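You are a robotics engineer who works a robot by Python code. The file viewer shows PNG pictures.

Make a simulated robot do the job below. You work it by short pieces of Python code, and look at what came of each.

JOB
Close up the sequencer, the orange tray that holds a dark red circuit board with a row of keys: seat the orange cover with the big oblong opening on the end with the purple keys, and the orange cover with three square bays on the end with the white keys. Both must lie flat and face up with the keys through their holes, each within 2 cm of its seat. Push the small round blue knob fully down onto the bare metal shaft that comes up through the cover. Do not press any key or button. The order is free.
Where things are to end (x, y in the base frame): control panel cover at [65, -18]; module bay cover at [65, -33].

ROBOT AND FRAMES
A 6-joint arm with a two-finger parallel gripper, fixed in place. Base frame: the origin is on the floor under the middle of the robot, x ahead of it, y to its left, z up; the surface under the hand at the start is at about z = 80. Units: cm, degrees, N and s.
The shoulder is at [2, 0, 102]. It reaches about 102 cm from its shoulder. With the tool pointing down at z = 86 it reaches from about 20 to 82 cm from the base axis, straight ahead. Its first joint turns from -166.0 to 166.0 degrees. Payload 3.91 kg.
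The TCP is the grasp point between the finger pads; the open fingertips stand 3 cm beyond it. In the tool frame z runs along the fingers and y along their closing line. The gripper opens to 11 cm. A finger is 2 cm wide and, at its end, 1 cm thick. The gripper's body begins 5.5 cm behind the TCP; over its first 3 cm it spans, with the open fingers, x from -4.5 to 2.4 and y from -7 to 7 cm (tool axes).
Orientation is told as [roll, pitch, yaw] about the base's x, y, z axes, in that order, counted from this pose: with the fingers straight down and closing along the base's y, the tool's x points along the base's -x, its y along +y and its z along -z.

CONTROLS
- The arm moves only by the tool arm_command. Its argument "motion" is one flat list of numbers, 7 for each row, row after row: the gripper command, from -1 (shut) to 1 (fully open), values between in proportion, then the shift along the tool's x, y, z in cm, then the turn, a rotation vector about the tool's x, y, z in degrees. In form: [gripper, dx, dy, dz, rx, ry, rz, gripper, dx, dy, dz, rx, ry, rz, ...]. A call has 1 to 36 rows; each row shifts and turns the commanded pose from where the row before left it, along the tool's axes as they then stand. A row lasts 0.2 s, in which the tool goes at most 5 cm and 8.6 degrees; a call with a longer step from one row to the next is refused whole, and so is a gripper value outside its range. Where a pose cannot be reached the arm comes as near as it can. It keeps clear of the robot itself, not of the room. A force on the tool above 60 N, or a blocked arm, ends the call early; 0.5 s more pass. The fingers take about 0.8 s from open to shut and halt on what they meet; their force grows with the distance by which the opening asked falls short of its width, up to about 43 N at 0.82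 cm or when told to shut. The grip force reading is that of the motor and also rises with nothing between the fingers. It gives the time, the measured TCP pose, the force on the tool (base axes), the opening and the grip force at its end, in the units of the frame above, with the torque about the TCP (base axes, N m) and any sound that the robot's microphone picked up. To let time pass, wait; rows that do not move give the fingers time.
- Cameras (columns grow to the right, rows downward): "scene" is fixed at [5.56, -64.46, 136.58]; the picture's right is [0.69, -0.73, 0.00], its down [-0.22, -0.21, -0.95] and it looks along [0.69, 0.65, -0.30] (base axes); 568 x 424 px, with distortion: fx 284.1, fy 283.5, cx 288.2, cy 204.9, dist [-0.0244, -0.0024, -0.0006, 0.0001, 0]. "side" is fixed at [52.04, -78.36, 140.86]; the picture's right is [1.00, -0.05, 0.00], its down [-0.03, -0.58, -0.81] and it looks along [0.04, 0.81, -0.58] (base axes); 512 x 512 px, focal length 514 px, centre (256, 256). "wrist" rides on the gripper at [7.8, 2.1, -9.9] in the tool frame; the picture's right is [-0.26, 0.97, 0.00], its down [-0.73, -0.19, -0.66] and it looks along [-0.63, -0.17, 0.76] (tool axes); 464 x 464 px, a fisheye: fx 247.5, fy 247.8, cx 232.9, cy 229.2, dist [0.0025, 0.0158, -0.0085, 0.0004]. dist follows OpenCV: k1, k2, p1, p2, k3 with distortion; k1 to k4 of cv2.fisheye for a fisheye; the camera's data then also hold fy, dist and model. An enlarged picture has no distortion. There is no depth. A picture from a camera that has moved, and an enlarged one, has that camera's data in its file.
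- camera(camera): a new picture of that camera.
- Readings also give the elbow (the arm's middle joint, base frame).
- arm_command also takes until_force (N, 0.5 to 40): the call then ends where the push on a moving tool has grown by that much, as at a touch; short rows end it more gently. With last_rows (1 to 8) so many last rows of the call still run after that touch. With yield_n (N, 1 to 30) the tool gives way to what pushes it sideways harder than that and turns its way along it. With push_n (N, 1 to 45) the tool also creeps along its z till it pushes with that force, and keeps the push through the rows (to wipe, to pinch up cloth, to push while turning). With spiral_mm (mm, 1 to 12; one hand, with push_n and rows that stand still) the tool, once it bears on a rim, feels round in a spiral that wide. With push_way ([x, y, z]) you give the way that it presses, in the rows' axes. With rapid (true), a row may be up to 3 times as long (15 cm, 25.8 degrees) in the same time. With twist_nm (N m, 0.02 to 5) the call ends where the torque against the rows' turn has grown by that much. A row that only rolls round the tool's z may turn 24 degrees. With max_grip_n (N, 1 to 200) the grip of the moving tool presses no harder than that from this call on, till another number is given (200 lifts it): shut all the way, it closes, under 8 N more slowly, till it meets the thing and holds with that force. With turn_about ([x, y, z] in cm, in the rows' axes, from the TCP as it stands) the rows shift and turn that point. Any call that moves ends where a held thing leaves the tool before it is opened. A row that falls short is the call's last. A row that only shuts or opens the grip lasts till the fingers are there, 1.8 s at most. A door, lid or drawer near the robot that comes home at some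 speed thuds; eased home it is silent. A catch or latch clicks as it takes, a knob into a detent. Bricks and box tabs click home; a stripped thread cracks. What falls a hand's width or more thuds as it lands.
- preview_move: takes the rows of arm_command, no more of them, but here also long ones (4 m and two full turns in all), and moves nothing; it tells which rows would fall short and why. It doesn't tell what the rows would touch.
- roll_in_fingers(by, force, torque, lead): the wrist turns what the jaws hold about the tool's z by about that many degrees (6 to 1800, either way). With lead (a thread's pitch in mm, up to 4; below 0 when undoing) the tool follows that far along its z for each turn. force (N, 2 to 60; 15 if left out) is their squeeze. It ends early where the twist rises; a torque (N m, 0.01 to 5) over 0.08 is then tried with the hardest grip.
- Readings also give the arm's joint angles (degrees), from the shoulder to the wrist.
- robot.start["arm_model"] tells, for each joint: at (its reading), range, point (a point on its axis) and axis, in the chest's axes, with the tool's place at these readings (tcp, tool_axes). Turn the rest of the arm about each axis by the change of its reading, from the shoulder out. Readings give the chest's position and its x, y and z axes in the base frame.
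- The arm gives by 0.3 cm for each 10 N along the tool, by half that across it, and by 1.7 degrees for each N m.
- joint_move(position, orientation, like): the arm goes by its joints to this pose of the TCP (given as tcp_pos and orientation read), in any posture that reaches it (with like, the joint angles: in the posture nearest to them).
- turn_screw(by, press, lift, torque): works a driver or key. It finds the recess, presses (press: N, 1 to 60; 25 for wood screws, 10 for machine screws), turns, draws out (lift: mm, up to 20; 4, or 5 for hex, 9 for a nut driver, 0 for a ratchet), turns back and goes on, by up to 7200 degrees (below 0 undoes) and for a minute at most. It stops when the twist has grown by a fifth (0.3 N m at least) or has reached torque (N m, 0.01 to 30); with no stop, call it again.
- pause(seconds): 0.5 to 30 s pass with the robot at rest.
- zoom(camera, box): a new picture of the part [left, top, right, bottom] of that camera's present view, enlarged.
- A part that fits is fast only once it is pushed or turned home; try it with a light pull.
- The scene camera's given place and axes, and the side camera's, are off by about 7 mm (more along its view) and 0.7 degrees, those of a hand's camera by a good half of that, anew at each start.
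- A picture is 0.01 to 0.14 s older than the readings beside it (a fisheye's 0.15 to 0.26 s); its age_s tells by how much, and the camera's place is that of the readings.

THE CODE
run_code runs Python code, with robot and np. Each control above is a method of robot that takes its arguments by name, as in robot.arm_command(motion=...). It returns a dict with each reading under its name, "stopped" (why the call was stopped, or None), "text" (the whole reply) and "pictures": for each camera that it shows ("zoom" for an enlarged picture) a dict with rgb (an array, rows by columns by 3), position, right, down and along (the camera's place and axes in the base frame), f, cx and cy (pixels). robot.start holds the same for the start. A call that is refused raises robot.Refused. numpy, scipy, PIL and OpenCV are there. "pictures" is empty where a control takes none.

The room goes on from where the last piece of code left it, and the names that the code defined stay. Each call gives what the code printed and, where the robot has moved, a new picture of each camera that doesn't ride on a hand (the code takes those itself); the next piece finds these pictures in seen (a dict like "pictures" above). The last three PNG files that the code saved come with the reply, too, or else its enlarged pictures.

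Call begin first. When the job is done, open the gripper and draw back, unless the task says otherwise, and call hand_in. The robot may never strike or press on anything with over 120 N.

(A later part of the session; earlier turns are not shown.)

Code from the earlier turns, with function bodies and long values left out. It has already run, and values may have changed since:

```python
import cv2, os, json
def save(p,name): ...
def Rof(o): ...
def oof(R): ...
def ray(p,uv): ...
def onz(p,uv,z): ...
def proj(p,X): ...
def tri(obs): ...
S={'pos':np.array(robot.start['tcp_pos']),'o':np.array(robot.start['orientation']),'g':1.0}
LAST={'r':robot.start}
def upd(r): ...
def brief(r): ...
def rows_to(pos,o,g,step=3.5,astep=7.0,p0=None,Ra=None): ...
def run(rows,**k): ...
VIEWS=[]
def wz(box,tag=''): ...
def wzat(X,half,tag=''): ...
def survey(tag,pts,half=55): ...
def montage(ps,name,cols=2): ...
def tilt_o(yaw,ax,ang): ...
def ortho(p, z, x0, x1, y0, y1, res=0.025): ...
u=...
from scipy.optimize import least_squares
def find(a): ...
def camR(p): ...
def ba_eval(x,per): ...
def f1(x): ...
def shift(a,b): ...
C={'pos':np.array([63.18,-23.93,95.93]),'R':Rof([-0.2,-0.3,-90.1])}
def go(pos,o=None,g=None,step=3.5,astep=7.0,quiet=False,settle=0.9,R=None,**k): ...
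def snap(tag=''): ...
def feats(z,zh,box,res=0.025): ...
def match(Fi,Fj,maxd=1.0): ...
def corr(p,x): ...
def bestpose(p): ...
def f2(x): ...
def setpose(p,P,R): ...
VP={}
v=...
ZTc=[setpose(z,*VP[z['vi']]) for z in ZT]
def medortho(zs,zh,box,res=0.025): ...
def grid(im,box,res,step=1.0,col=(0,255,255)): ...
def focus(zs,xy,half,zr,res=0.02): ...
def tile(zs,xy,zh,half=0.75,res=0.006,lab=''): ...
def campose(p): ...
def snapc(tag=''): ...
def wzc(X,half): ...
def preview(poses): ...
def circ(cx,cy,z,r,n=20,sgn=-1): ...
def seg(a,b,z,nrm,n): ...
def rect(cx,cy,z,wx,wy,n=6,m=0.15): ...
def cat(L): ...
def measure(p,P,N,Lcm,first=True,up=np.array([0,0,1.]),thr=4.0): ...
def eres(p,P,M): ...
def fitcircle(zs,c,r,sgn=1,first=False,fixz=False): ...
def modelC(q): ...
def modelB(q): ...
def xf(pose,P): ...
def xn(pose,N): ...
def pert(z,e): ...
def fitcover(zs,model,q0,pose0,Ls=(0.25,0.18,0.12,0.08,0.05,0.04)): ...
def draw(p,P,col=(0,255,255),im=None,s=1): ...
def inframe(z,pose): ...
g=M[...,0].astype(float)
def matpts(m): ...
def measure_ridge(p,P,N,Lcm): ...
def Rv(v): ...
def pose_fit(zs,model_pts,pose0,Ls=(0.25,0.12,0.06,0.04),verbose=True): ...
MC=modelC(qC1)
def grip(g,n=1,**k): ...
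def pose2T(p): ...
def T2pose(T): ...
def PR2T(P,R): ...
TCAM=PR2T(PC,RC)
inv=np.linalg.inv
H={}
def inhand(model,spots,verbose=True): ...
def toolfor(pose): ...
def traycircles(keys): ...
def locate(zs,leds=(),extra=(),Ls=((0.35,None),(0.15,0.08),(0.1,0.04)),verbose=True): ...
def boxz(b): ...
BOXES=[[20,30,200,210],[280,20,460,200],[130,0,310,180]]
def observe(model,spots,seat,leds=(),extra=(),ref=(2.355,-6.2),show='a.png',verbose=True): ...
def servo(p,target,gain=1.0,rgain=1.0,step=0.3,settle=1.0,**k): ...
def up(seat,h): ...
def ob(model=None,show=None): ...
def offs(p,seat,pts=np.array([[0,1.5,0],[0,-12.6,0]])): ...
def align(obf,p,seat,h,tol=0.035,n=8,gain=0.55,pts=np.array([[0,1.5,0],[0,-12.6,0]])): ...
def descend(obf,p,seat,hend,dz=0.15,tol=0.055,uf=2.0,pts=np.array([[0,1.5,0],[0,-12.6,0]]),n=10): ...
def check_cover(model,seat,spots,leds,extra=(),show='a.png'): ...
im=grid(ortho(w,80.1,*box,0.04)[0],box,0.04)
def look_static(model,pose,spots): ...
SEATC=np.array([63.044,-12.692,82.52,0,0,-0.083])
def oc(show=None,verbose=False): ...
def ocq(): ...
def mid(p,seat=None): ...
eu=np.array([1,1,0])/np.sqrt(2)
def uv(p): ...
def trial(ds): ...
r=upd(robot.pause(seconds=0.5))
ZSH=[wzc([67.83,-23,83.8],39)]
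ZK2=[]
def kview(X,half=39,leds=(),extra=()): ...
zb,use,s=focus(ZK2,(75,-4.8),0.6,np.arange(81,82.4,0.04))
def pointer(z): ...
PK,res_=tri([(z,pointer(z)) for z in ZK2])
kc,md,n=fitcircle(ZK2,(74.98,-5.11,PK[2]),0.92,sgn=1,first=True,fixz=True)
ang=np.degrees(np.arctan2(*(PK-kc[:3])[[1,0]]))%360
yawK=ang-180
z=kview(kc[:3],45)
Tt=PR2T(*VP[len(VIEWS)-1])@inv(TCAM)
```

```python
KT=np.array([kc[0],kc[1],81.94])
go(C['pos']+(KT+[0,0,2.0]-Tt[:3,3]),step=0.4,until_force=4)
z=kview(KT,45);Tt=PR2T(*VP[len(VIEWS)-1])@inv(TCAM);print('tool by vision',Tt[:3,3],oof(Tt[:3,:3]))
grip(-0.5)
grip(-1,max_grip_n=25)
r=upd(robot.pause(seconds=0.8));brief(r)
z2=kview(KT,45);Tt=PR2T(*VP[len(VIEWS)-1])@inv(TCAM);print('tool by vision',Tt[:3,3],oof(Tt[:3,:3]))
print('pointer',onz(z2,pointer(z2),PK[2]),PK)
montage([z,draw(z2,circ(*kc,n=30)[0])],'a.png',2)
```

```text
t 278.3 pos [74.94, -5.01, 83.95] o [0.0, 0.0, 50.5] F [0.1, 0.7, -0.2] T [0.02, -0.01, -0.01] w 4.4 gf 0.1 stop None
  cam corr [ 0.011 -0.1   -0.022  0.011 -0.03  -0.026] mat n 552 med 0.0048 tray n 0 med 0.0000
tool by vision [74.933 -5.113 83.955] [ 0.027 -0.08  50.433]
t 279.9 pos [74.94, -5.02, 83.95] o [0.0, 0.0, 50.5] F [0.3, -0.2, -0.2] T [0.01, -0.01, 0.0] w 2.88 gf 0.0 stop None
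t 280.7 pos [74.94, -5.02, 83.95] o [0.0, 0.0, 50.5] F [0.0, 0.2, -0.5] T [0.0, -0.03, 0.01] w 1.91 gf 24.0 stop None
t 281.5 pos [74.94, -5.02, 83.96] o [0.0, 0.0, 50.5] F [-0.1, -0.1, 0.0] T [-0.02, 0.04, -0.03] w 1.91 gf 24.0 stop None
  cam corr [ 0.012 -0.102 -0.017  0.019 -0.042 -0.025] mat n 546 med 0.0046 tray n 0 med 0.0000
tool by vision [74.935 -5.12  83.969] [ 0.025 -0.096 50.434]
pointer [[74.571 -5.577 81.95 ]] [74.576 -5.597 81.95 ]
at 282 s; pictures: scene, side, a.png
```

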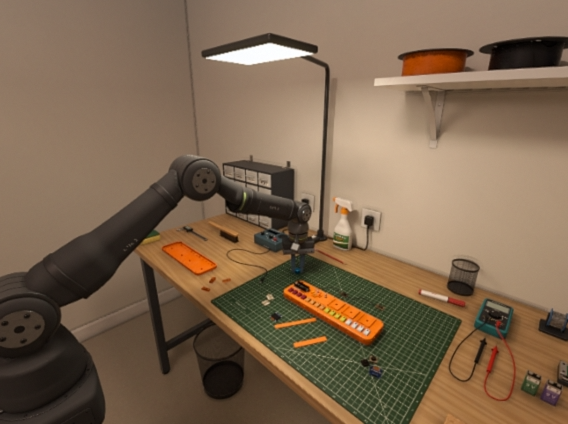

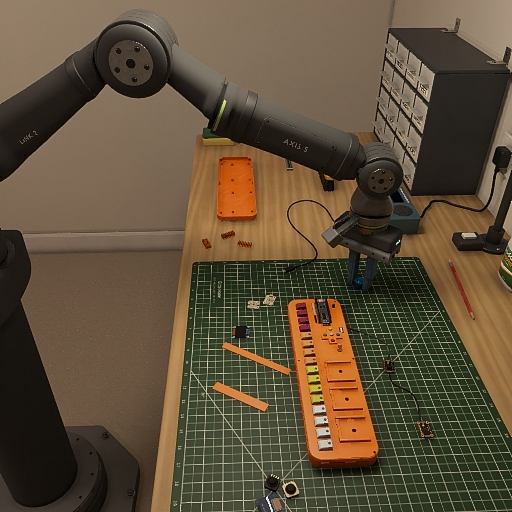

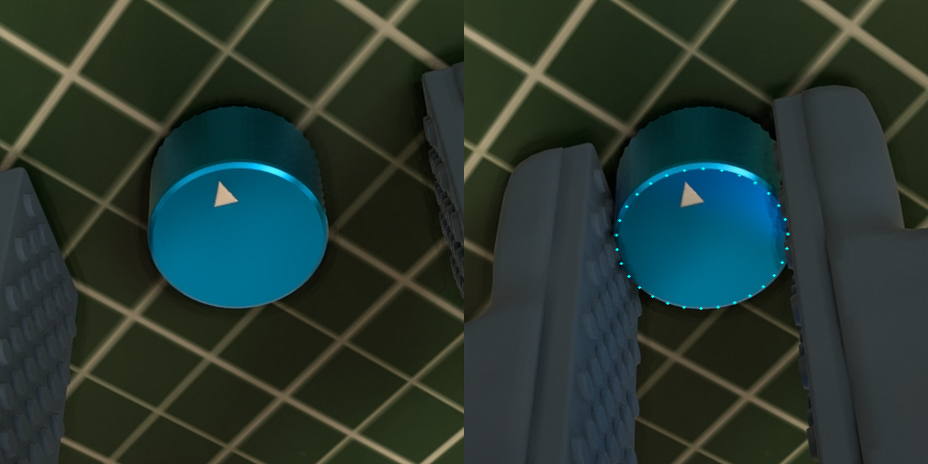

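```python
KW=kc[:3]+(onz(z2,pointer(z2),PK[2])[0]-PK)
Tk=PR2T(KW,np.eye(3));H['kt']=inv(Tt)@Tk
H['kptr']=(inv(Tt)@np.r_[onz(z2,pointer(z2),PK[2])[0],1])[:3];H['kbox']=z2['box'];H['kuv']=pointer(z2)
print(H['kt'],H['kptr'])
go(C['pos']+[0,0,2],step=0.5,settle=0)
go([70,-8,100],[0,0,90],settle=0.5)
zk=boxz(H['kbox']);print(pointer(zk),H['kuv'])
def Rshow(a): return Rv([-a,0,0])@Rof([0,0,90])
path=[([58,-25,108],oof(Rshow(30))),([55,-35,112],oof(Rshow(70))),([53,-45,114],oof(Rshow(108)))]
preview(path)
```

```text
[[-0.637 -0.771 -0.002 -0.03 ]
 [-0.771  0.637  0.    -0.01 ]
 [ 0.001  0.002 -1.     2.019]
 [ 0.     0.     0.     1.   ]] [ 0.588 -0.011  2.017]
t 282.6 pos [74.9, -5.02, 85.91] o [-0.1, -0.1, 50.5] F [-1.2, -0.5, 0.5] T [0.02, 0.0, -0.04] w 1.91 gf 23.9 stop None
t 284.8 pos [70.12, -7.98, 99.81] o [0.3, 0.1, 89.8] F [-0.6, -0.3, -0.3] T [-0.02, -0.01, 0.02] w 1.91 gf 24.2 stop None
[225.327 195.616] [225.682 196.446]
every row is in reach
at 285 s; pictures: scene, side, 938_zoom.png
```

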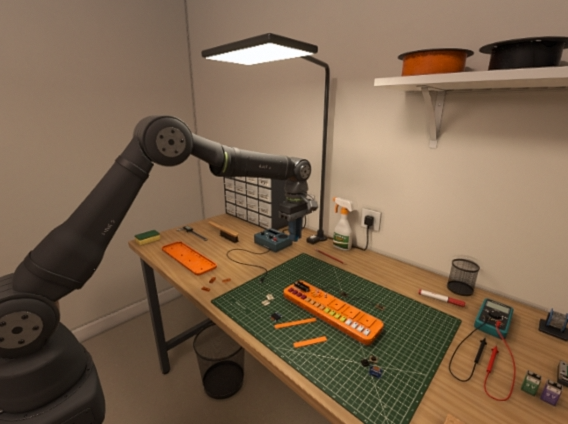

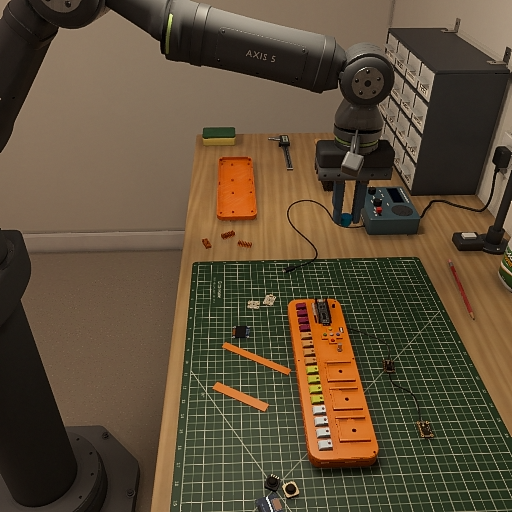

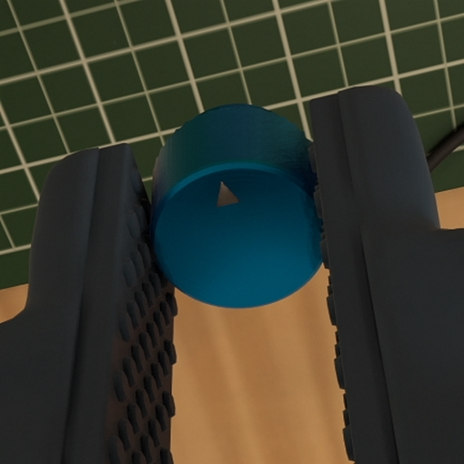

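```python
for pos,o in path:
    r=go(pos,o,step=2.5,astep=5,settle=0.4);print(r['joint angles'])
    if r['stopped']:break
r=upd(robot.pause(seconds=0.6))
sd=robot.camera(camera='side')['pictures']['side']
kb=S['pos']+Rof(S['o'])[:,2]*3.65
u,v=proj(sd,kb)[0];print(u,v)
zb_=robot.zoom(camera='side',box=[int(u-43),int(v-43),int(u+43),int(v+43)])['pictures']['zoom']
im=zb_['rgb'].astype(np.float32);g=(255*(im/255)**0.5).astype(np.uint8)
montage([zb_,g],'a.png',2)
```

```text
Traceback (most recent call last):
  File "code54", line 3, in <module>
    r=go(pos,o,step=2.5,astep=5,settle=0.4);print(r['joint angles'])
  File "code12", line 8, in go
    if settle: r=upd(robot.pause(seconds=settle))
                     ~~~~~~~~~~~^^^^^^^^^^^^^^^^
Refused: 0.4 is not a number from 0.5 to 30
at 287 s; pictures: scene, side
```

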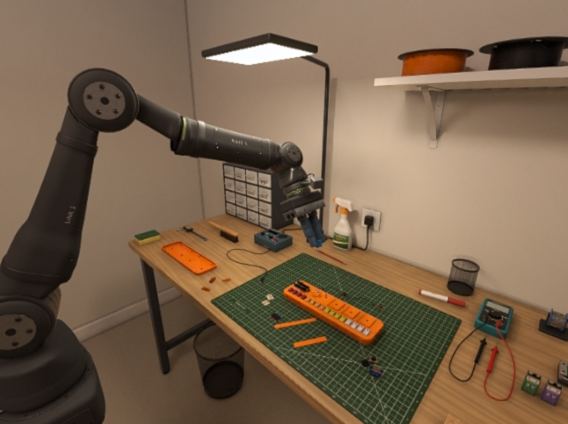

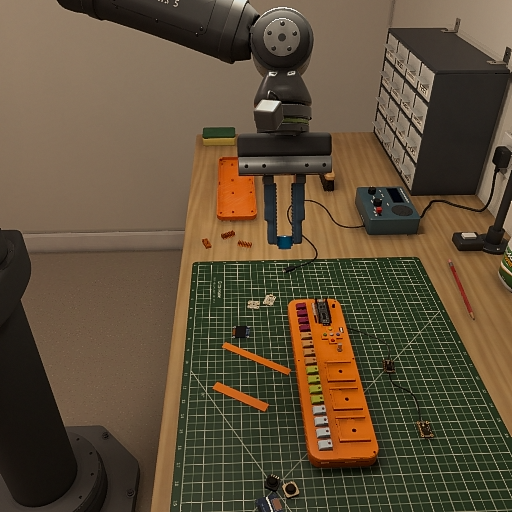

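```python
brief(LAST['r'])
C['pos']=np.array(path[0][0],float);C['R']=Rof(path[0][1])
for pos,o in path[1:]:
    r=go(pos,o,step=2.5,astep=5,settle=0.6);print(r['joint angles'])
    if r['stopped']:break
r=upd(robot.pause(seconds=0.6))
sd=robot.camera(camera='side')['pictures']['side']
kb=S['pos']+Rof(S['o'])[:,2]*3.65
u,v=proj(sd,kb)[0];print(u,v)
zb_=robot.zoom(camera='side',box=[int(u-43),int(v-43),int(u+43),int(v+43)])['pictures']['zoom']
im=zb_['rgb'].astype(np.float32);g=(255*(im/255)**0.5).astype(np.uint8)
montage([zb_,g],'a.png',2)
```

```text
t 286.9 pos [58.16, -25.06, 107.96] o [-0.1, 29.9, 89.9] F [0.8, 0.1, -0.9] T [0.01, -0.03, 0.03] w 1.91 gf 24.0 stop None
t 289.5 pos [55.13, -34.9, 111.92] o [0.1, 69.7, 90.4] F [0.6, 0.0, 0.1] T [-0.01, -0.01, 0.0] w 1.91 gf 24.2 stop None
[16.4, 33.1, 0.0, 82.2, -77.6, 67.0, -70.2]
t 292.2 pos [53.17, -44.86, 113.89] o [-179.2, 72.1, -89.3] F [0.1, 0.0, -0.6] T [0.02, 0.02, -0.01] w 1.91 gf 24.0 stop None
[26.4, 44.2, 0.0, 83.0, -120.4, 81.5, -46.0]
251.11929750814113 301.02328715805584
at 293 s; pictures: scene, side, a.png
```

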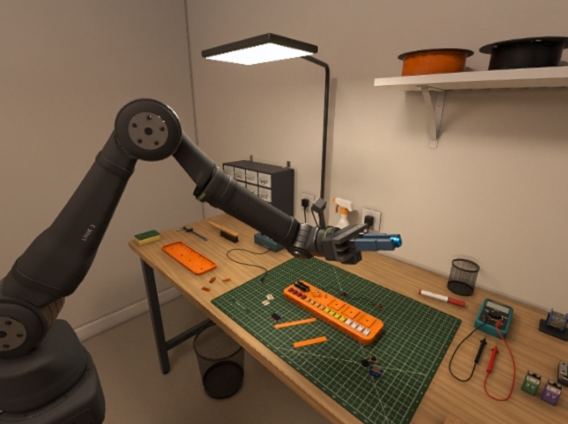

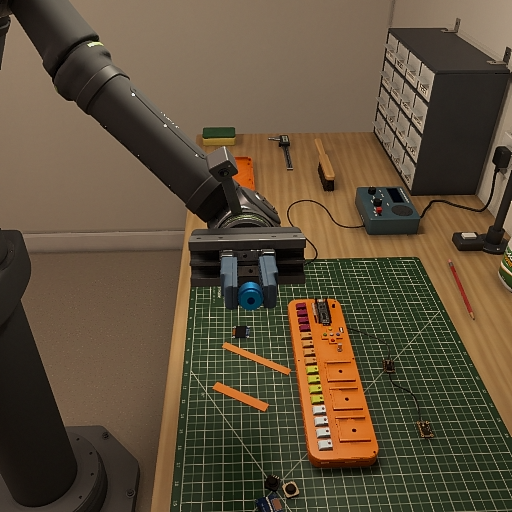

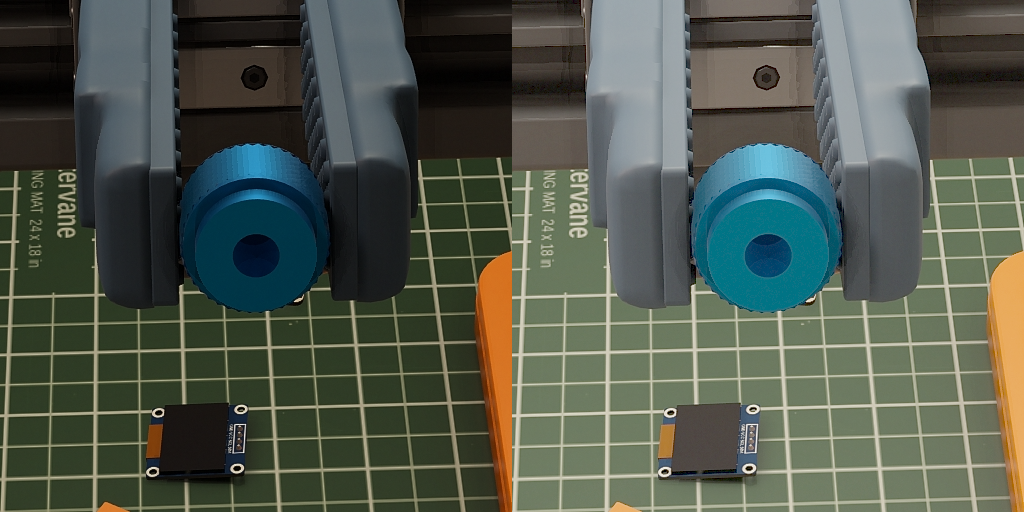

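```python
def crop(z,c,h=60,s=4):
    a=z['rgb'][int(c[1]-h):int(c[1]+h),int(c[0]-h):int(c[0]+h)].astype(np.float32)
    a=cv2.resize(a,None,fx=s,fy=s,interpolation=cv2.INTER_CUBIC);a=np.clip(a/np.percentile(a,99),0,1)**0.8*255
    return a.astype(np.uint8)
c1=crop(zb_,(256,250))
preview([([53,-45,116],oof(Rshow(126)))])
r=go([53,-45,116],R=Rshow(126),step=2,astep=4,settle=1.0);print(r['joint angles'])
kb=S['pos']+Rof(S['o'])[:,2]*3.65
u,v=proj(sd,kb)[0];v-=7
zb2=robot.zoom(camera='side',box=[int(u-43),int(v-43),int(u+43),int(v+43)])['pictures']['zoom']
montage([c1,zb2,crop(zb2,(256,256))],'a.png',3)
```

```text
every row is in reach
t 295.2 pos [53.07, -44.87, 115.94] o [179.8, 54.2, -90.2] F [0.1, -0.6, 0.0] T [0.02, 0.0, 0.02] w 1.91 gf 24.6 stop None
[29.0, 48.9, 0.0, 81.1, -134.7, 94.4, -42.4]
at 295 s; pictures: scene, side, a.png
```

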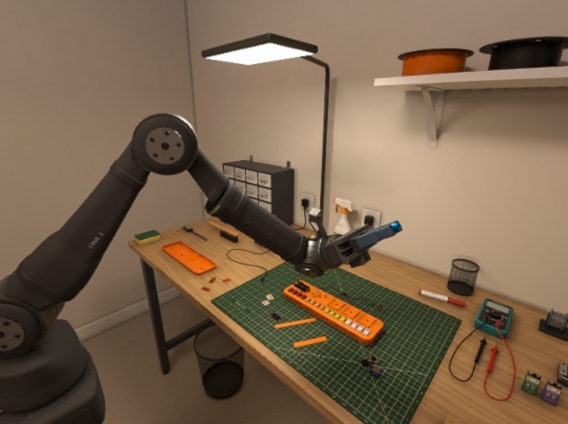

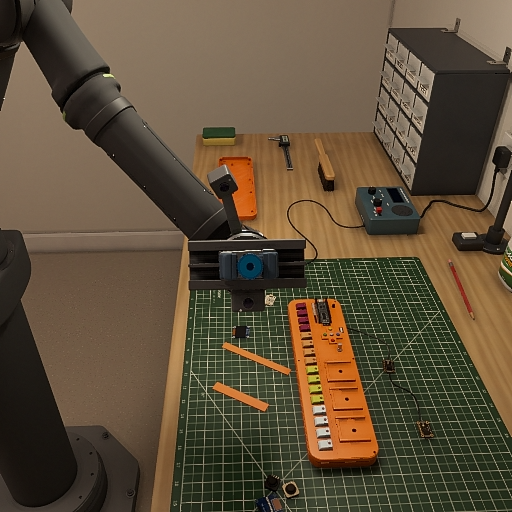

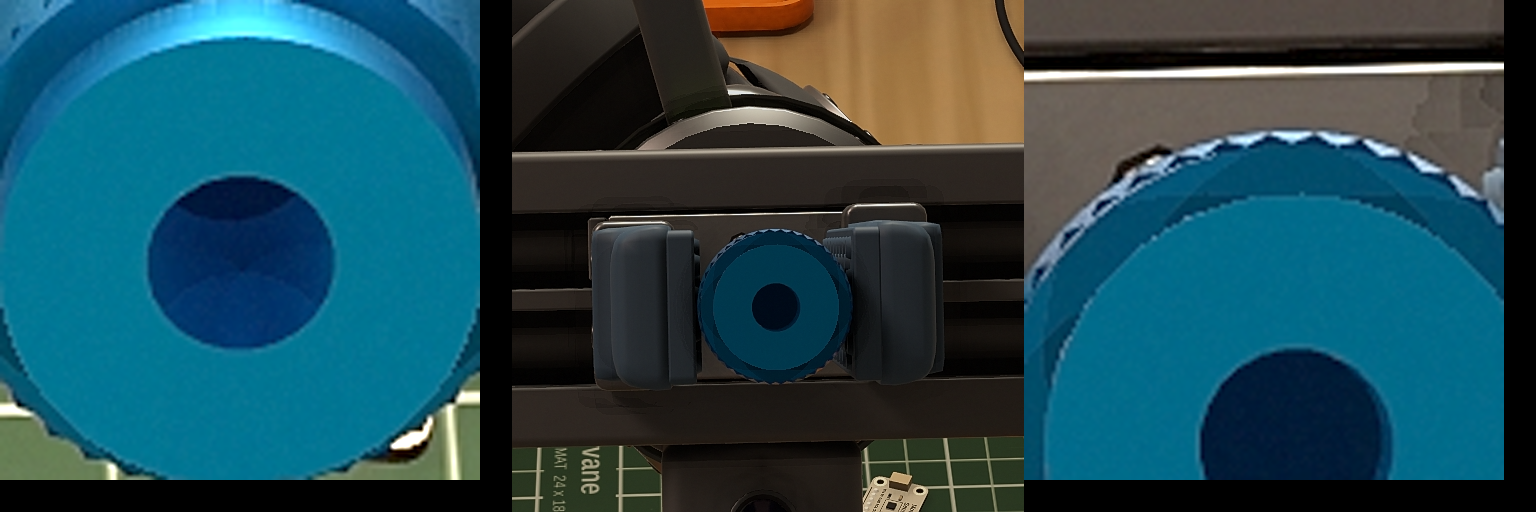

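```python
for pos,o in [path[2],path[1],path[0],([66,-23,98],[0,0,90])]:
    r=go(pos,o,step=2.5,astep=5,settle=0)
    if r['stopped']:break
# shaft centre from the round part of its top
a=np.radians(np.linspace(-15,185,21));U=np.stack([np.cos(a),np.sin(a),0*a],1)
xs=np.array([67.83,-23.0,83.8,0.28])
for L in (0.08,0.05,0.04):
    Ms=[measure(z,xs[:3]+xs[3]*U,U,L,True) for z in ZTc]
    s=least_squares(lambda x_:np.concatenate([eres(z,x_[:3]+x_[3]*U,M) for z,M in zip(ZTc,Ms) if M['ok'].any()]),xs,loss='cauchy',f_scale=0.01);xs=s.x
print('shaft',xs,np.median(np.abs(s.fun)),len(s.fun))
SH=np.array([67.832,-23.0,83.8])
go([SH[0],SH[1]-0.03,89.0],[0,0,90],step=1.5)
def ok_(show=None,leds=range(3,12)):
    w=snapc();zk=boxz(H['kbox']);zz=[boxz(b) for b in ([200,0,380,180],[20,30,200,210],[280,60,460,240])]
    P,R=locate(zz,leds,(),verbose=False);VP[len(VIEWS)-1]=(P,R);zk=setpose(zk,P,R)
    Tt=PR2T(P,R)@inv(TCAM);K=Tt@H['kt'];bot=(K@[0,0,-1.63,1])[:3]
    print('  knob bottom - shaft top',bot-SH,'tilt',np.degrees(K[:2,2]),'top z %.3f'%K[2,3],'pointer shift px',pointer(zk)-H['kuv'])
    if show: montage([w,zk],show,2)
    H['zk']=zk
    return bot-SH,K
d,K=ok_('a.png')
```

```text
t 296.3 pos [53.18, -44.97, 113.8] o [-179.7, 71.7, -89.7] F [-0.4, 0.5, -0.8] T [-0.02, -0.01, 0.02] w 1.91 gf 25.1 stop None
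t 298.4 pos [55.04, -34.8, 112.01] o [0.0, 69.9, 90.1] F [0.7, 0.3, 0.5] T [0.05, 0.0, 0.04] w 1.91 gf 24.3 stop None
t 300.4 pos [57.99, -24.94, 107.89] o [-0.2, 30.0, 89.9] F [0.2, 0.1, -0.8] T [-0.01, -0.01, 0.0] w 1.91 gf 24.6 stop None
t 302.3 pos [66.04, -22.95, 97.92] o [0.1, 0.1, 89.9] F [0.3, -0.3, -0.1] T [0.02, -0.04, -0.03] w 1.91 gf 24.8 stop None
shaft [ 67.836 -22.973  83.809   0.24 ] 0.011991285543381615 271
t 304.9 pos [68.0, -22.96, 88.87] o [0.1, 0.2, 89.9] F [-0.8, -0.3, -0.2] T [-0.01, -0.03, -0.02] w 1.91 gf 24.3 stop None
  knob bottom - shaft top [0.101 0.045 1.424] tilt [-0.023  0.219] top z 86.854 pointer shift px [-0.541 -0.735]
at 305 s; pictures: scene, side, a.png
```

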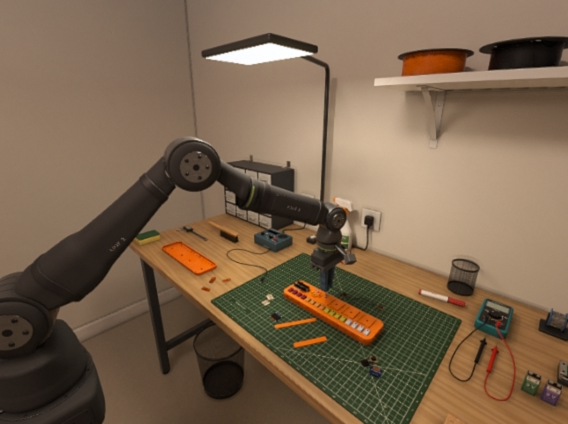

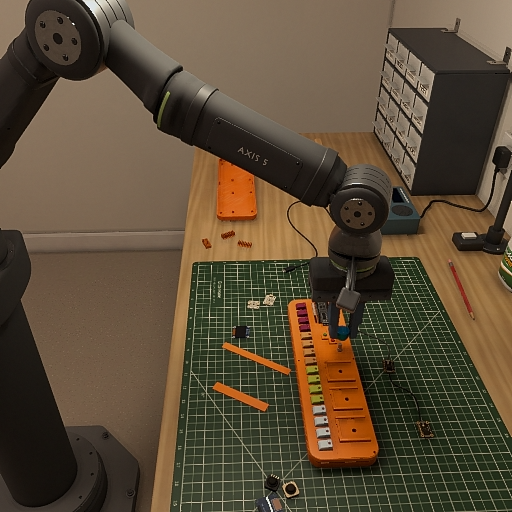

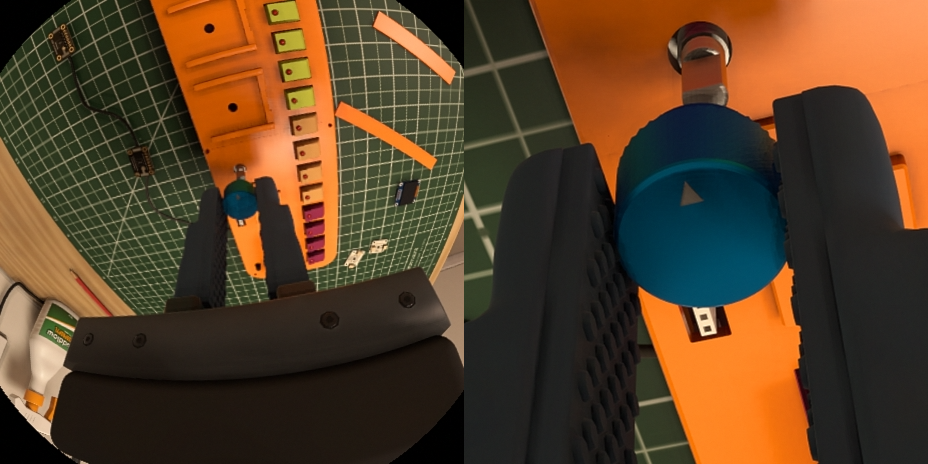

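```python
go(C['pos']+[-d[0],-d[1],0.32-d[2]],step=0.2,until_force=3);d,K=ok_()
basek=C['pos'].copy();errs=[d.copy()]
rng=np.random.default_rng(1)
for i in range(10):
    if np.linalg.norm(d[:2])<0.02:break
    m=np.mean(errs,0);tgt=basek-np.r_[m[:2],0]
    a=rng.uniform(0,2*np.pi)
    go(tgt+0.25*np.array([np.cos(a),np.sin(a),0]),settle=0.5,quiet=True)
    go(tgt,settle=0.9,quiet=True);d,K=ok_();errs.append(d-(tgt-basek))
print(d)
montage([H['zk']],'a.png',1)
```

```text
t 307.4 pos [67.86, -22.98, 87.82] o [0.1, 0.2, 89.9] F [0.2, 0.5, -0.2] T [-0.01, 0.01, 0.02] w 1.91 gf 24.0 stop None
  knob bottom - shaft top [0.032 0.002 0.292] tilt [-0.012  0.232] top z 85.722 pointer shift px [-0.441 -0.773]
  knob bottom - shaft top [-0.028 -0.011  0.29 ] tilt [-0.009  0.228] top z 85.720 pointer shift px [-0.428 -0.649]
  knob bottom - shaft top [-0.008 -0.006  0.303] tilt [-0.007  0.229] top z 85.733 pointer shift px [-0.52  -0.667]
[-0.008 -0.006  0.303]
at 312 s; pictures: scene, side, a.png
```

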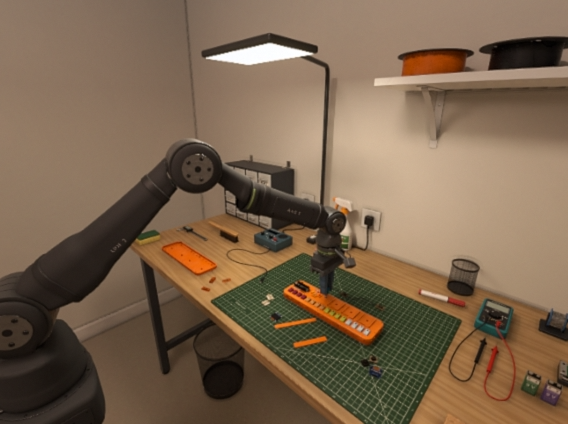

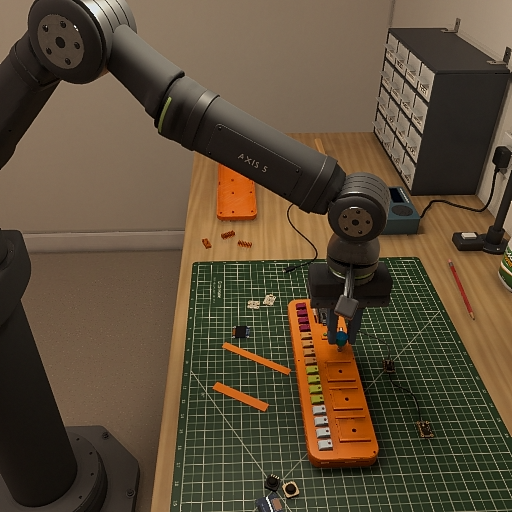

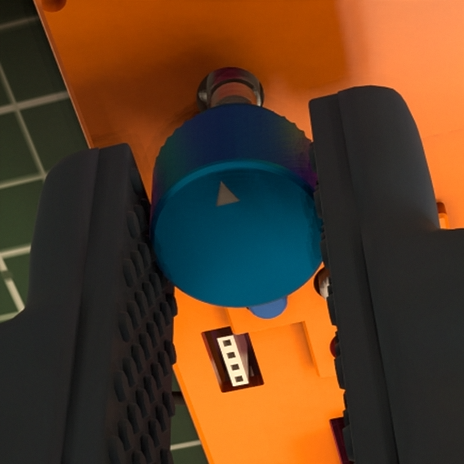

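```python
for i in range(8):
    r=go(C['pos']+[0,0,-0.2],step=0.05,settle=0.7,until_force=4)
    d,K=ok_()
    if r['stopped'] or np.linalg.norm(r['ft_force'])>4 or d[2]<-1.0:break
montage([H['zk']],'a.png',1)
```

```text
t 314.3 pos [67.69, -22.99, 87.53] o [0.1, 0.2, 89.9] F [0.1, -0.5, 0.3] T [-0.01, 0.0, -0.02] w 1.91 gf 24.3 stop None
  knob bottom - shaft top [-0.078 -0.071  0.095] tilt [-0.01   0.227] top z 85.525 pointer shift px [ 60.302 102.15 ]
t 316.3 pos [67.8, -23.07, 87.42] o [0.1, 0.2, 89.9] F [0.9, 0.7, 2.5] T [0.01, -0.03, 0.01] w 1.91 gf 23.8 stop None
  knob bottom - shaft top [-0.071 -0.073 -0.02 ] tilt [-0.036  0.226] top z 85.410 pointer shift px [-0.519 -0.776]
t 318.2 pos [67.84, -23.04, 87.41] o [0.1, 0.2, 89.9] F [-2.1, -1.8, 5.2] T [-0.04, 0.04, -0.01] w 1.91 gf 23.9 stop None
  knob bottom - shaft top [-0.041 -0.054 -0.021] tilt [-0.006  0.264] top z 85.409 pointer shift px [-0.49  -0.782]
at 318 s; pictures: scene, side, a.png
```

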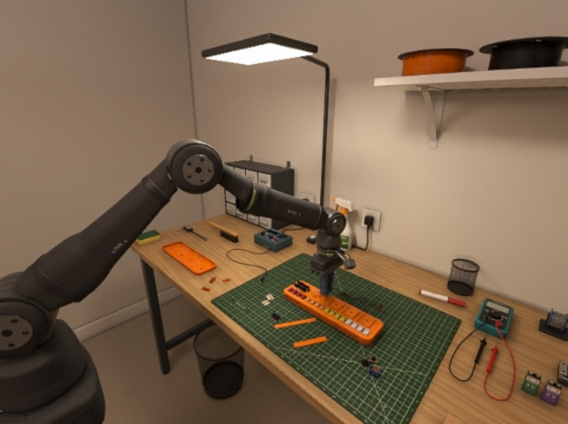

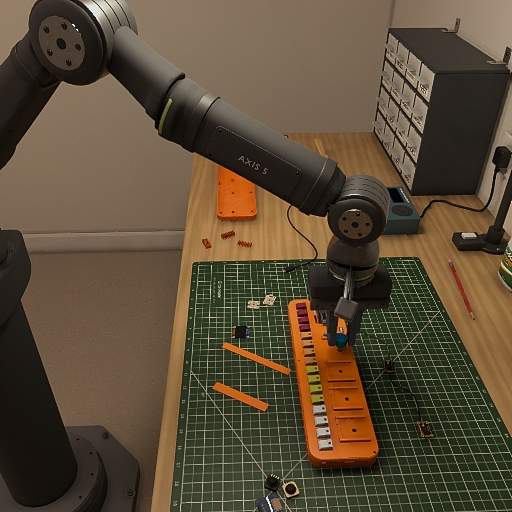

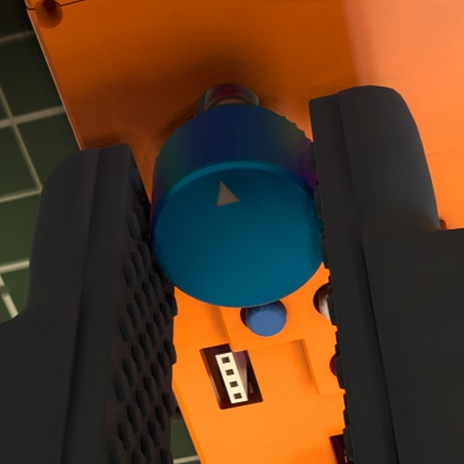

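```python
go(C['pos']+[0,0,0.5],step=0.1);d,K=ok_()
go(C['pos']+0.05*eu,step=0.1);d,K=ok_()
```

```text
t 320.3 pos [67.85, -23.07, 87.72] o [0.0, 0.2, 89.9] F [0.2, -0.8, -0.9] T [-0.03, 0.03, 0.0] w 1.91 gf 24.4 stop None
  knob bottom - shaft top [-0.051 -0.038  0.204] tilt [-0.037  0.197] top z 85.634 pointer shift px [ 60.096 100.72 ]
t 321.5 pos [67.85, -23.07, 87.72] o [0.0, 0.2, 89.9] F [0.1, 0.2, 0.5] T [0.0, 0.0, 0.03] w 1.91 gf 24.2 stop None
  knob bottom - shaft top [-0.052 -0.038  0.206] tilt [-0.037  0.198] top z 85.636 pointer shift px [ 60.142 100.789]
at 322 s; pictures: scene, side, 1027_zoom.png, 1028_zoom.png, 1029_zoom.png
```

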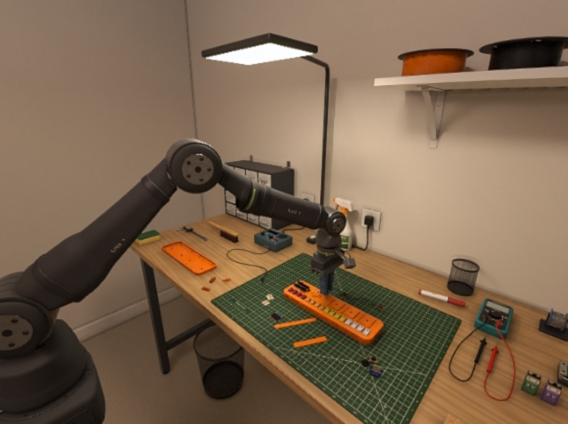

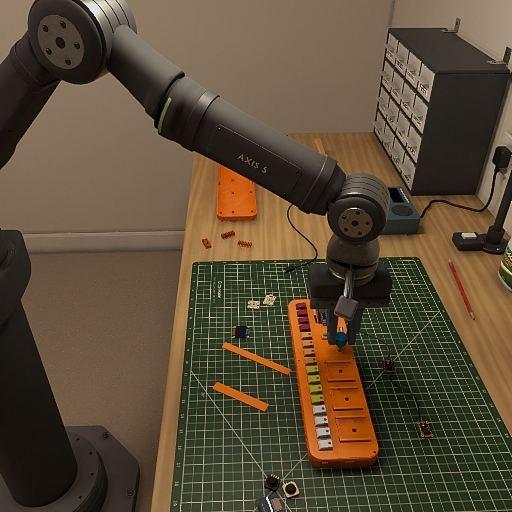

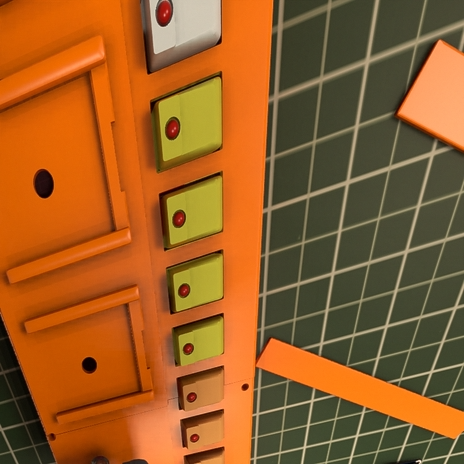

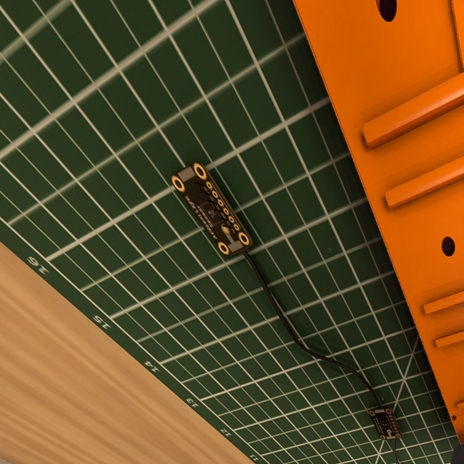

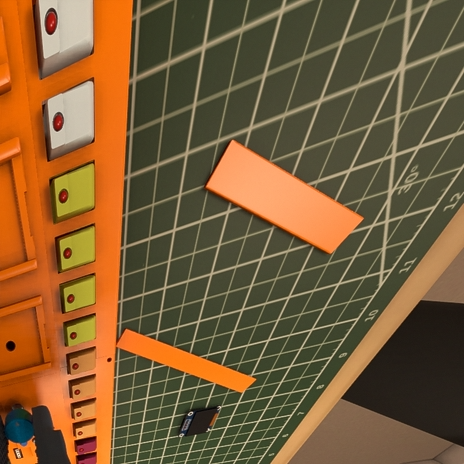

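```python
def pointer(z):
    a=z['rgb'][170:225,200:255,0].astype(float);m=a>0.5*(a.max()+np.median(a))
    yy,xx=np.nonzero(m);return np.array([xx.mean()+200,yy.mean()+170])
tgt=C['pos']+0.01*eu+[0,0,0.12]
done=False
for i in range(10):
    a=rng.uniform(0,2*np.pi)
    go(tgt+0.25*np.array([np.cos(a),np.sin(a),0]),settle=0.5,quiet=True)
    go(tgt,settle=0.6,quiet=True)
    go(tgt+[0,0,-0.12],step=0.05,settle=0.8,quiet=True,until_force=3);d,K=ok_()
    if np.linalg.norm(d[:2])<0.022: done=True;break
    go(tgt,settle=0,quiet=True)
if done:
    for i in range(4):
        r=go(C['pos']+[0,0,-0.12],step=0.05,settle=0.7,until_force=3);d,K=ok_()
        if r['stopped'] or np.linalg.norm(r['ft_force'])>3 or np.linalg.norm(d[:2])>0.04:break
montage([H['zk']],'a.png',1)
```

```text
knob bottom - shaft top [0.022 0.036 0.199] tilt [-0.04   0.197] top z 85.629 pointer shift px [-0.567 -0.72 ]
  knob bottom - shaft top [-0.027  0.024  0.213] tilt [-0.033  0.203] top z 85.643 pointer shift px [-0.61  -0.756]
  knob bottom - shaft top [-0.03   0.026  0.205] tilt [-0.032  0.206] top z 85.635 pointer shift px [-0.538 -0.794]
  knob bottom - shaft top [-0.032  0.032  0.193] tilt [-0.032  0.205] top z 85.623 pointer shift px [-0.642 -0.769]
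  knob bottom - shaft top [0.023 0.028 0.17 ] tilt [-0.041  0.197] top z 85.600 pointer shift px [-0.632 -0.749]
  knob bottom - shaft top [0.017 0.034 0.296] tilt [-0.034  0.206] top z 85.726 pointer shift px [-0.616 -0.734]
  knob bottom - shaft top [-0.042  0.003  0.203] tilt [-0.034  0.202] top z 85.633 pointer shift px [-0.682 -0.673]
  knob bottom - shaft top [0.017 0.016 0.186] tilt [-0.034  0.2  ] top z 85.616 pointer shift px [-0.642 -0.664]
  knob bottom - shaft top [0.008 0.019 0.217] tilt [-0.036  0.198] top z 85.647 pointer shift px [-0.656 -0.686]
t 361.3 pos [67.84, -22.99, 87.61] o [0.0, 0.2, 89.9] F [0.8, 0.6, -1.1] T [0.03, 0.04, 0.04] w 1.91 gf 24.4 stop None
  knob bottom - shaft top [0.008 0.02  0.113] tilt [-0.031  0.206] top z 85.543 pointer shift px [-0.682 -0.695]
t 362.8 pos [67.85, -22.96, 87.48] o [0.0, 0.2, 89.9] F [-0.3, 0.9, -0.6] T [0.02, -0.01, -0.02] w 1.91 gf 24.2 stop None
  knob bottom - shaft top [0.01  0.022 0.013] tilt [-0.038  0.199] top z 85.443 pointer shift px [-0.678 -0.811]
t 364.4 pos [67.87, -23.04, 87.3] o [0.0, 0.2, 89.9] F [-0.3, 0.0, -0.3] T [-0.01, 0.0, -0.02] w 1.91 gf 23.6 stop None
  knob bottom - shaft top [ 0.012  0.023 -0.196] tilt [-0.035  0.206] top z 85.234 pointer shift px [-0.652 -0.743]
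t 366.1 pos [67.94, -22.99, 87.18] o [0.0, 0.2, 89.9] F [0.5, -0.1, -0.3] T [0.02, 0.0, 0.01] w 1.91 gf 24.4 stop None
  knob bottom - shaft top [ 0.013  0.025 -0.297] tilt [-0.036  0.202] top z 85.133 pointer shift px [-0.65  -0.735]
at 366 s; pictures: scene, side, a.png
```

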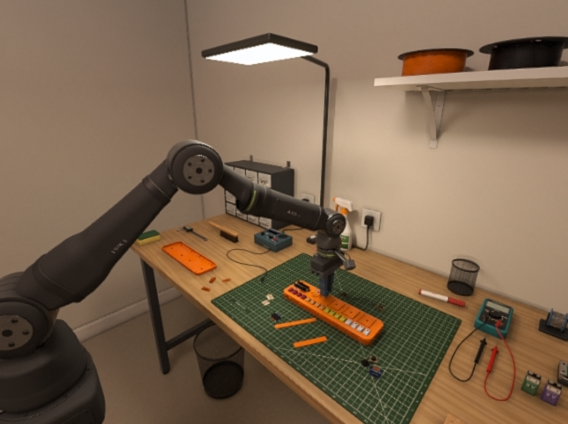

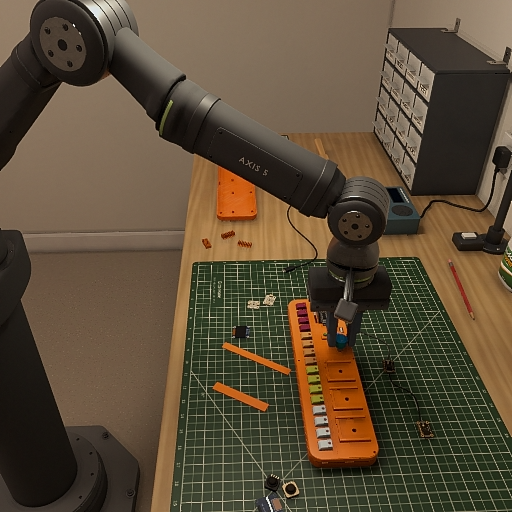

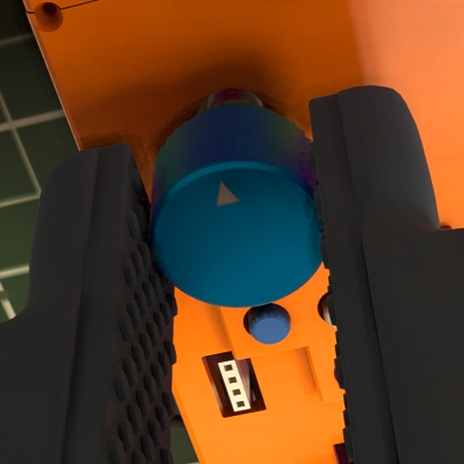

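```python
for i in range(8):
    r=go(C['pos']+[0,0,-0.15],step=0.05,settle=0.7,until_force=6);d,K=ok_()
    if 'sound' in r['text'] or 'click' in r['text']: print(r['text'])
    if r['stopped'] or np.linalg.norm(r['ft_force'])>6 or d[2]<-1.2:break
montage([H['zk']],'a.png',1)
```

```text
t 367.8 pos [67.89, -23.01, 87.03] o [0.0, 0.2, 89.9] F [0.1, 0.0, -0.8] T [-0.01, -0.02, 0.01] w 1.91 gf 24.9 stop None
  knob bottom - shaft top [ 0.016  0.025 -0.396] tilt [-0.034  0.206] top z 85.034 pointer shift px [-0.678 -0.667]
t 369.5 pos [67.81, -22.88, 86.91] o [0.0, 0.2, 89.9] F [0.0, 0.1, -0.6] T [0.02, 0.0, 0.03] w 1.91 gf 24.9 stop None
  knob bottom - shaft top [ 0.014  0.025 -0.614] tilt [-0.035  0.203] top z 84.816 pointer shift px [-0.671 -0.731]
t 371.2 pos [67.85, -22.99, 86.8] o [0.0, 0.2, 89.9] F [0.0, 0.5, 0.4] T [0.02, 0.03, -0.02] w 1.91 gf 24.9 stop None
  knob bottom - shaft top [ 0.014  0.025 -0.714] tilt [-0.037  0.199] top z 84.716 pointer shift px [-0.714 -0.723]
t 373.0 pos [67.92, -22.97, 86.43] o [0.0, 0.2, 89.9] F [0.2, -0.1, -0.8] T [-0.05, 0.0, -0.02] w 1.91 gf 24.0 stop None
  knob bottom - shaft top [ 0.012  0.029 -0.93 ] tilt [-0.032  0.203] top z 84.500 pointer shift px [-0.642 -0.721]
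t 374.7 pos [67.85, -22.99, 86.48] o [0.0, 0.2, 89.9] F [-0.4, -1.1, -1.3] T [0.01, 0.02, 0.03] w 1.91 gf 24.6 stop None
  knob bottom - shaft top [ 0.011  0.03  -1.032] tilt [-0.032  0.197] top z 84.398 pointer shift px [-0.671 -0.734]
t 376.4 pos [67.84, -22.99, 86.27] o [0.0, 0.2, 89.9] F [-0.4, -0.1, 2.9] T [0.01, 0.03, -0.01] w 1.91 gf 24.2 stop None
  knob bottom - shaft top [ 0.016  0.031 -1.12 ] tilt [-0.051  0.208] top z 84.310 pointer shift px [-0.685 -0.733]
t 378.1 pos [67.84, -22.99, 86.28] o [0.0, 0.2, 89.9] F [-0.8, -0.8, 5.3] T [0.06, 0.02, 0.03] w 1.9 gf 24.1 stop None
  knob bottom - shaft top [ 0.017  0.027 -1.109] tilt [-0.074  0.18 ] top z 84.321 pointer shift px [-0.721 -0.945]
t 379.8 pos [67.85, -22.99, 86.28] o [0.0, 0.2, 89.9] F [-1.1, 1.0, 7.9] T [0.03, 0.08, 0.01] w 1.9 gf 24.5 stop None
  knob bottom - shaft top [ 0.02   0.026 -1.11 ] tilt [-0.081  0.186] top z 84.320 pointer shift px [-0.736 -0.932]
at 380 s; pictures: scene, side, a.png
```

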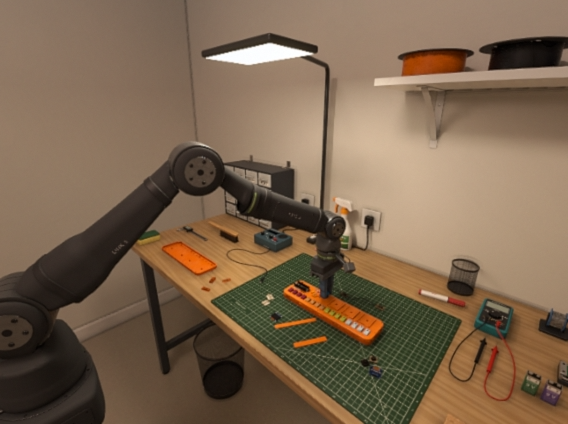

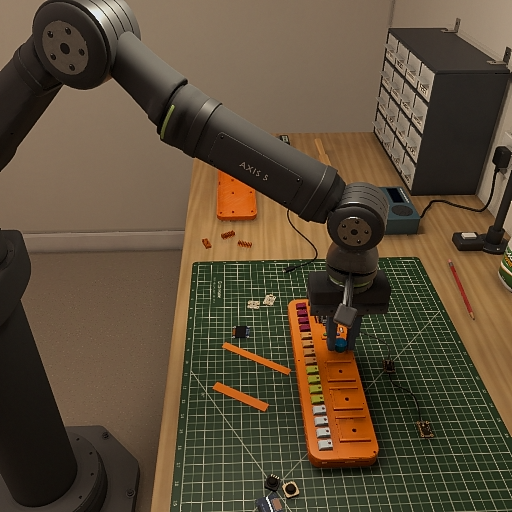

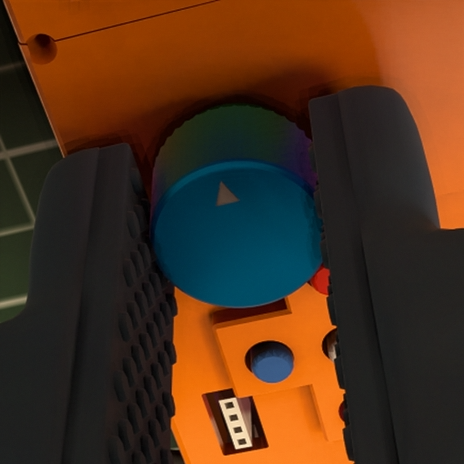

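```python
def go_txt(dz,**k):
    rows=rows_to(C['pos']+[0,0,dz],oof(C['R']),S['g'],0.05,7,C['pos'],C['R'])
    r=run(rows,**k);C['pos']=C['pos']+[0,0,dz]
    ex=[l for l in r['text'].split('\n') if not l.startswith(('time','tcp','orient','ft_','wrist','width','grip_f','joint','elbow','chest'))]
    r2=upd(robot.pause(seconds=0.7));brief(r2)
    ex+=[l for l in r2['text'].split('\n') if not l.startswith(('time','tcp','orient','ft_','wrist','width','grip_f','joint','elbow','chest'))]
    if ex:print(ex)
    return r2
for i in range(5):
    r=go_txt(-0.15);d,K=ok_()
    if r['ft_force'][2]>16:break
montage([H['zk']],'a.png',1)
```

```text
t 381.4 pos [67.86, -23.0, 86.27] o [0.0, 0.2, 89.9] F [-1.8, 0.9, 13.4] T [0.06, 0.1, 0.01] w 1.92 gf 24.3 stop None
['mean force: [-2.33, 0.99, 13.4]']
  knob bottom - shaft top [ 0.024  0.024 -1.11 ] tilt [-0.104  0.184] top z 84.320 pointer shift px [-0.7   -0.964]
t 383.0 pos [67.88, -23.0, 86.27] o [0.0, 0.2, 89.9] F [-2.2, 0.4, 15.0] T [0.03, 0.11, 0.02] w 1.92 gf 24.5 stop None
['mean force: [-2.57, 0.67, 15.3]']
  knob bottom - shaft top [ 0.033  0.02  -1.111] tilt [-0.189  0.176] top z 84.319 pointer shift px [-0.828 -0.824]
t 384.7 pos [67.97, -23.1, 86.24] o [-0.1, 0.2, 89.9] F [-3.1, 0.8, 17.5] T [0.02, 0.14, -0.01] w 1.92 gf 24.3 stop None
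['mean force: [-2.88, 1.18, 17.79]']
  knob bottom - shaft top [ 0.047  0.01  -1.18 ] tilt [-0.297  0.15 ] top z 84.250 pointer shift px [-1.485  3.102]
at 385 s; pictures: scene, side, a.png
```

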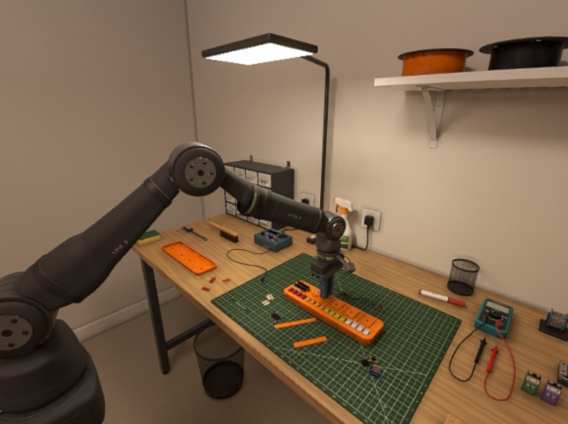

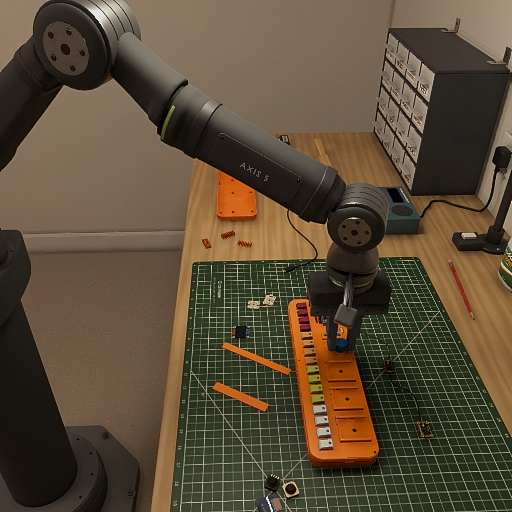

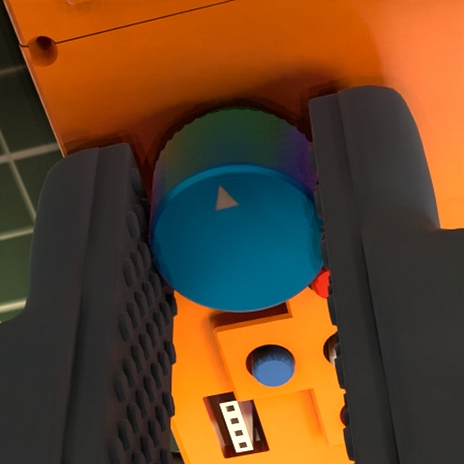

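```python
r=go_txt(0.4)
if r['ft_force'][2]>5: r=go_txt(0.15)
if r['ft_force'][2]>5: r=go_txt(0.1)
grip(-0.48,n=3)
r=upd(robot.pause(seconds=0.6));brief(r)
go(C['pos']+[0,0,3],step=0.5,settle=0)
go([67,-21,92],[0,0,90],g=1.0)
ZF=[kview([67.83,-23,84.0],39,leds=range(2,11))]
save(ZF[0],'a.png')
```

```text
t 387.3 pos [67.92, -23.11, 86.23] o [-0.4, 0.1, 89.9] F [1.2, 1.1, 10.0] T [0.02, -0.07, -0.01] w 1.92 gf 24.4 stop None
['mean force: [1.76, 0.49, 10.31]']
t 389.0 pos [67.93, -23.1, 86.24] o [-0.3, 0.2, 89.9] F [1.2, -1.9, 6.7] T [-0.04, -0.07, -0.01] w 1.92 gf 24.5 stop None
['mean force: [0.85, -1.64, 6.45]']
t 390.3 pos [67.92, -23.1, 86.26] o [-0.3, 0.2, 89.9] F [1.6, -1.0, 5.1] T [-0.06, -0.07, 0.01] w 1.92 gf 23.9 stop None
['mean force: [1.19, -1.74, 4.92]']
t 392.4 pos [67.92, -22.93, 86.4] o [-0.4, 0.2, 89.9] F [1.0, 0.5, -1.1] T [-0.01, 0.0, 0.02] w 2.91 gf 0.0 stop None
t 392.9 pos [67.92, -22.94, 86.41] o [-0.4, 0.2, 89.9] F [0.8, 0.7, 0.1] T [0.02, 0.0, 0.0] w 2.91 gf 0.2 stop None
t 394.4 pos [67.76, -23.04, 89.12] o [0.0, -0.1, 89.8] F [-0.1, 0.3, -0.3] T [0.02, -0.01, 0.02] w 2.91 gf 0.0 stop None
t 396.3 pos [66.98, -20.94, 91.62] o [-0.1, 0.0, 89.8] F [0.6, 1.1, -0.2] T [0.02, -0.02, 0.01] w 10.96 gf 0.2 stop None
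  cam corr [-0.016  0.03  -0.137  0.002 -0.073 -0.075] mat n 898 med 0.0064 tray n 363 med 0.0209
at 396 s; pictures: scene, side, a.png
```

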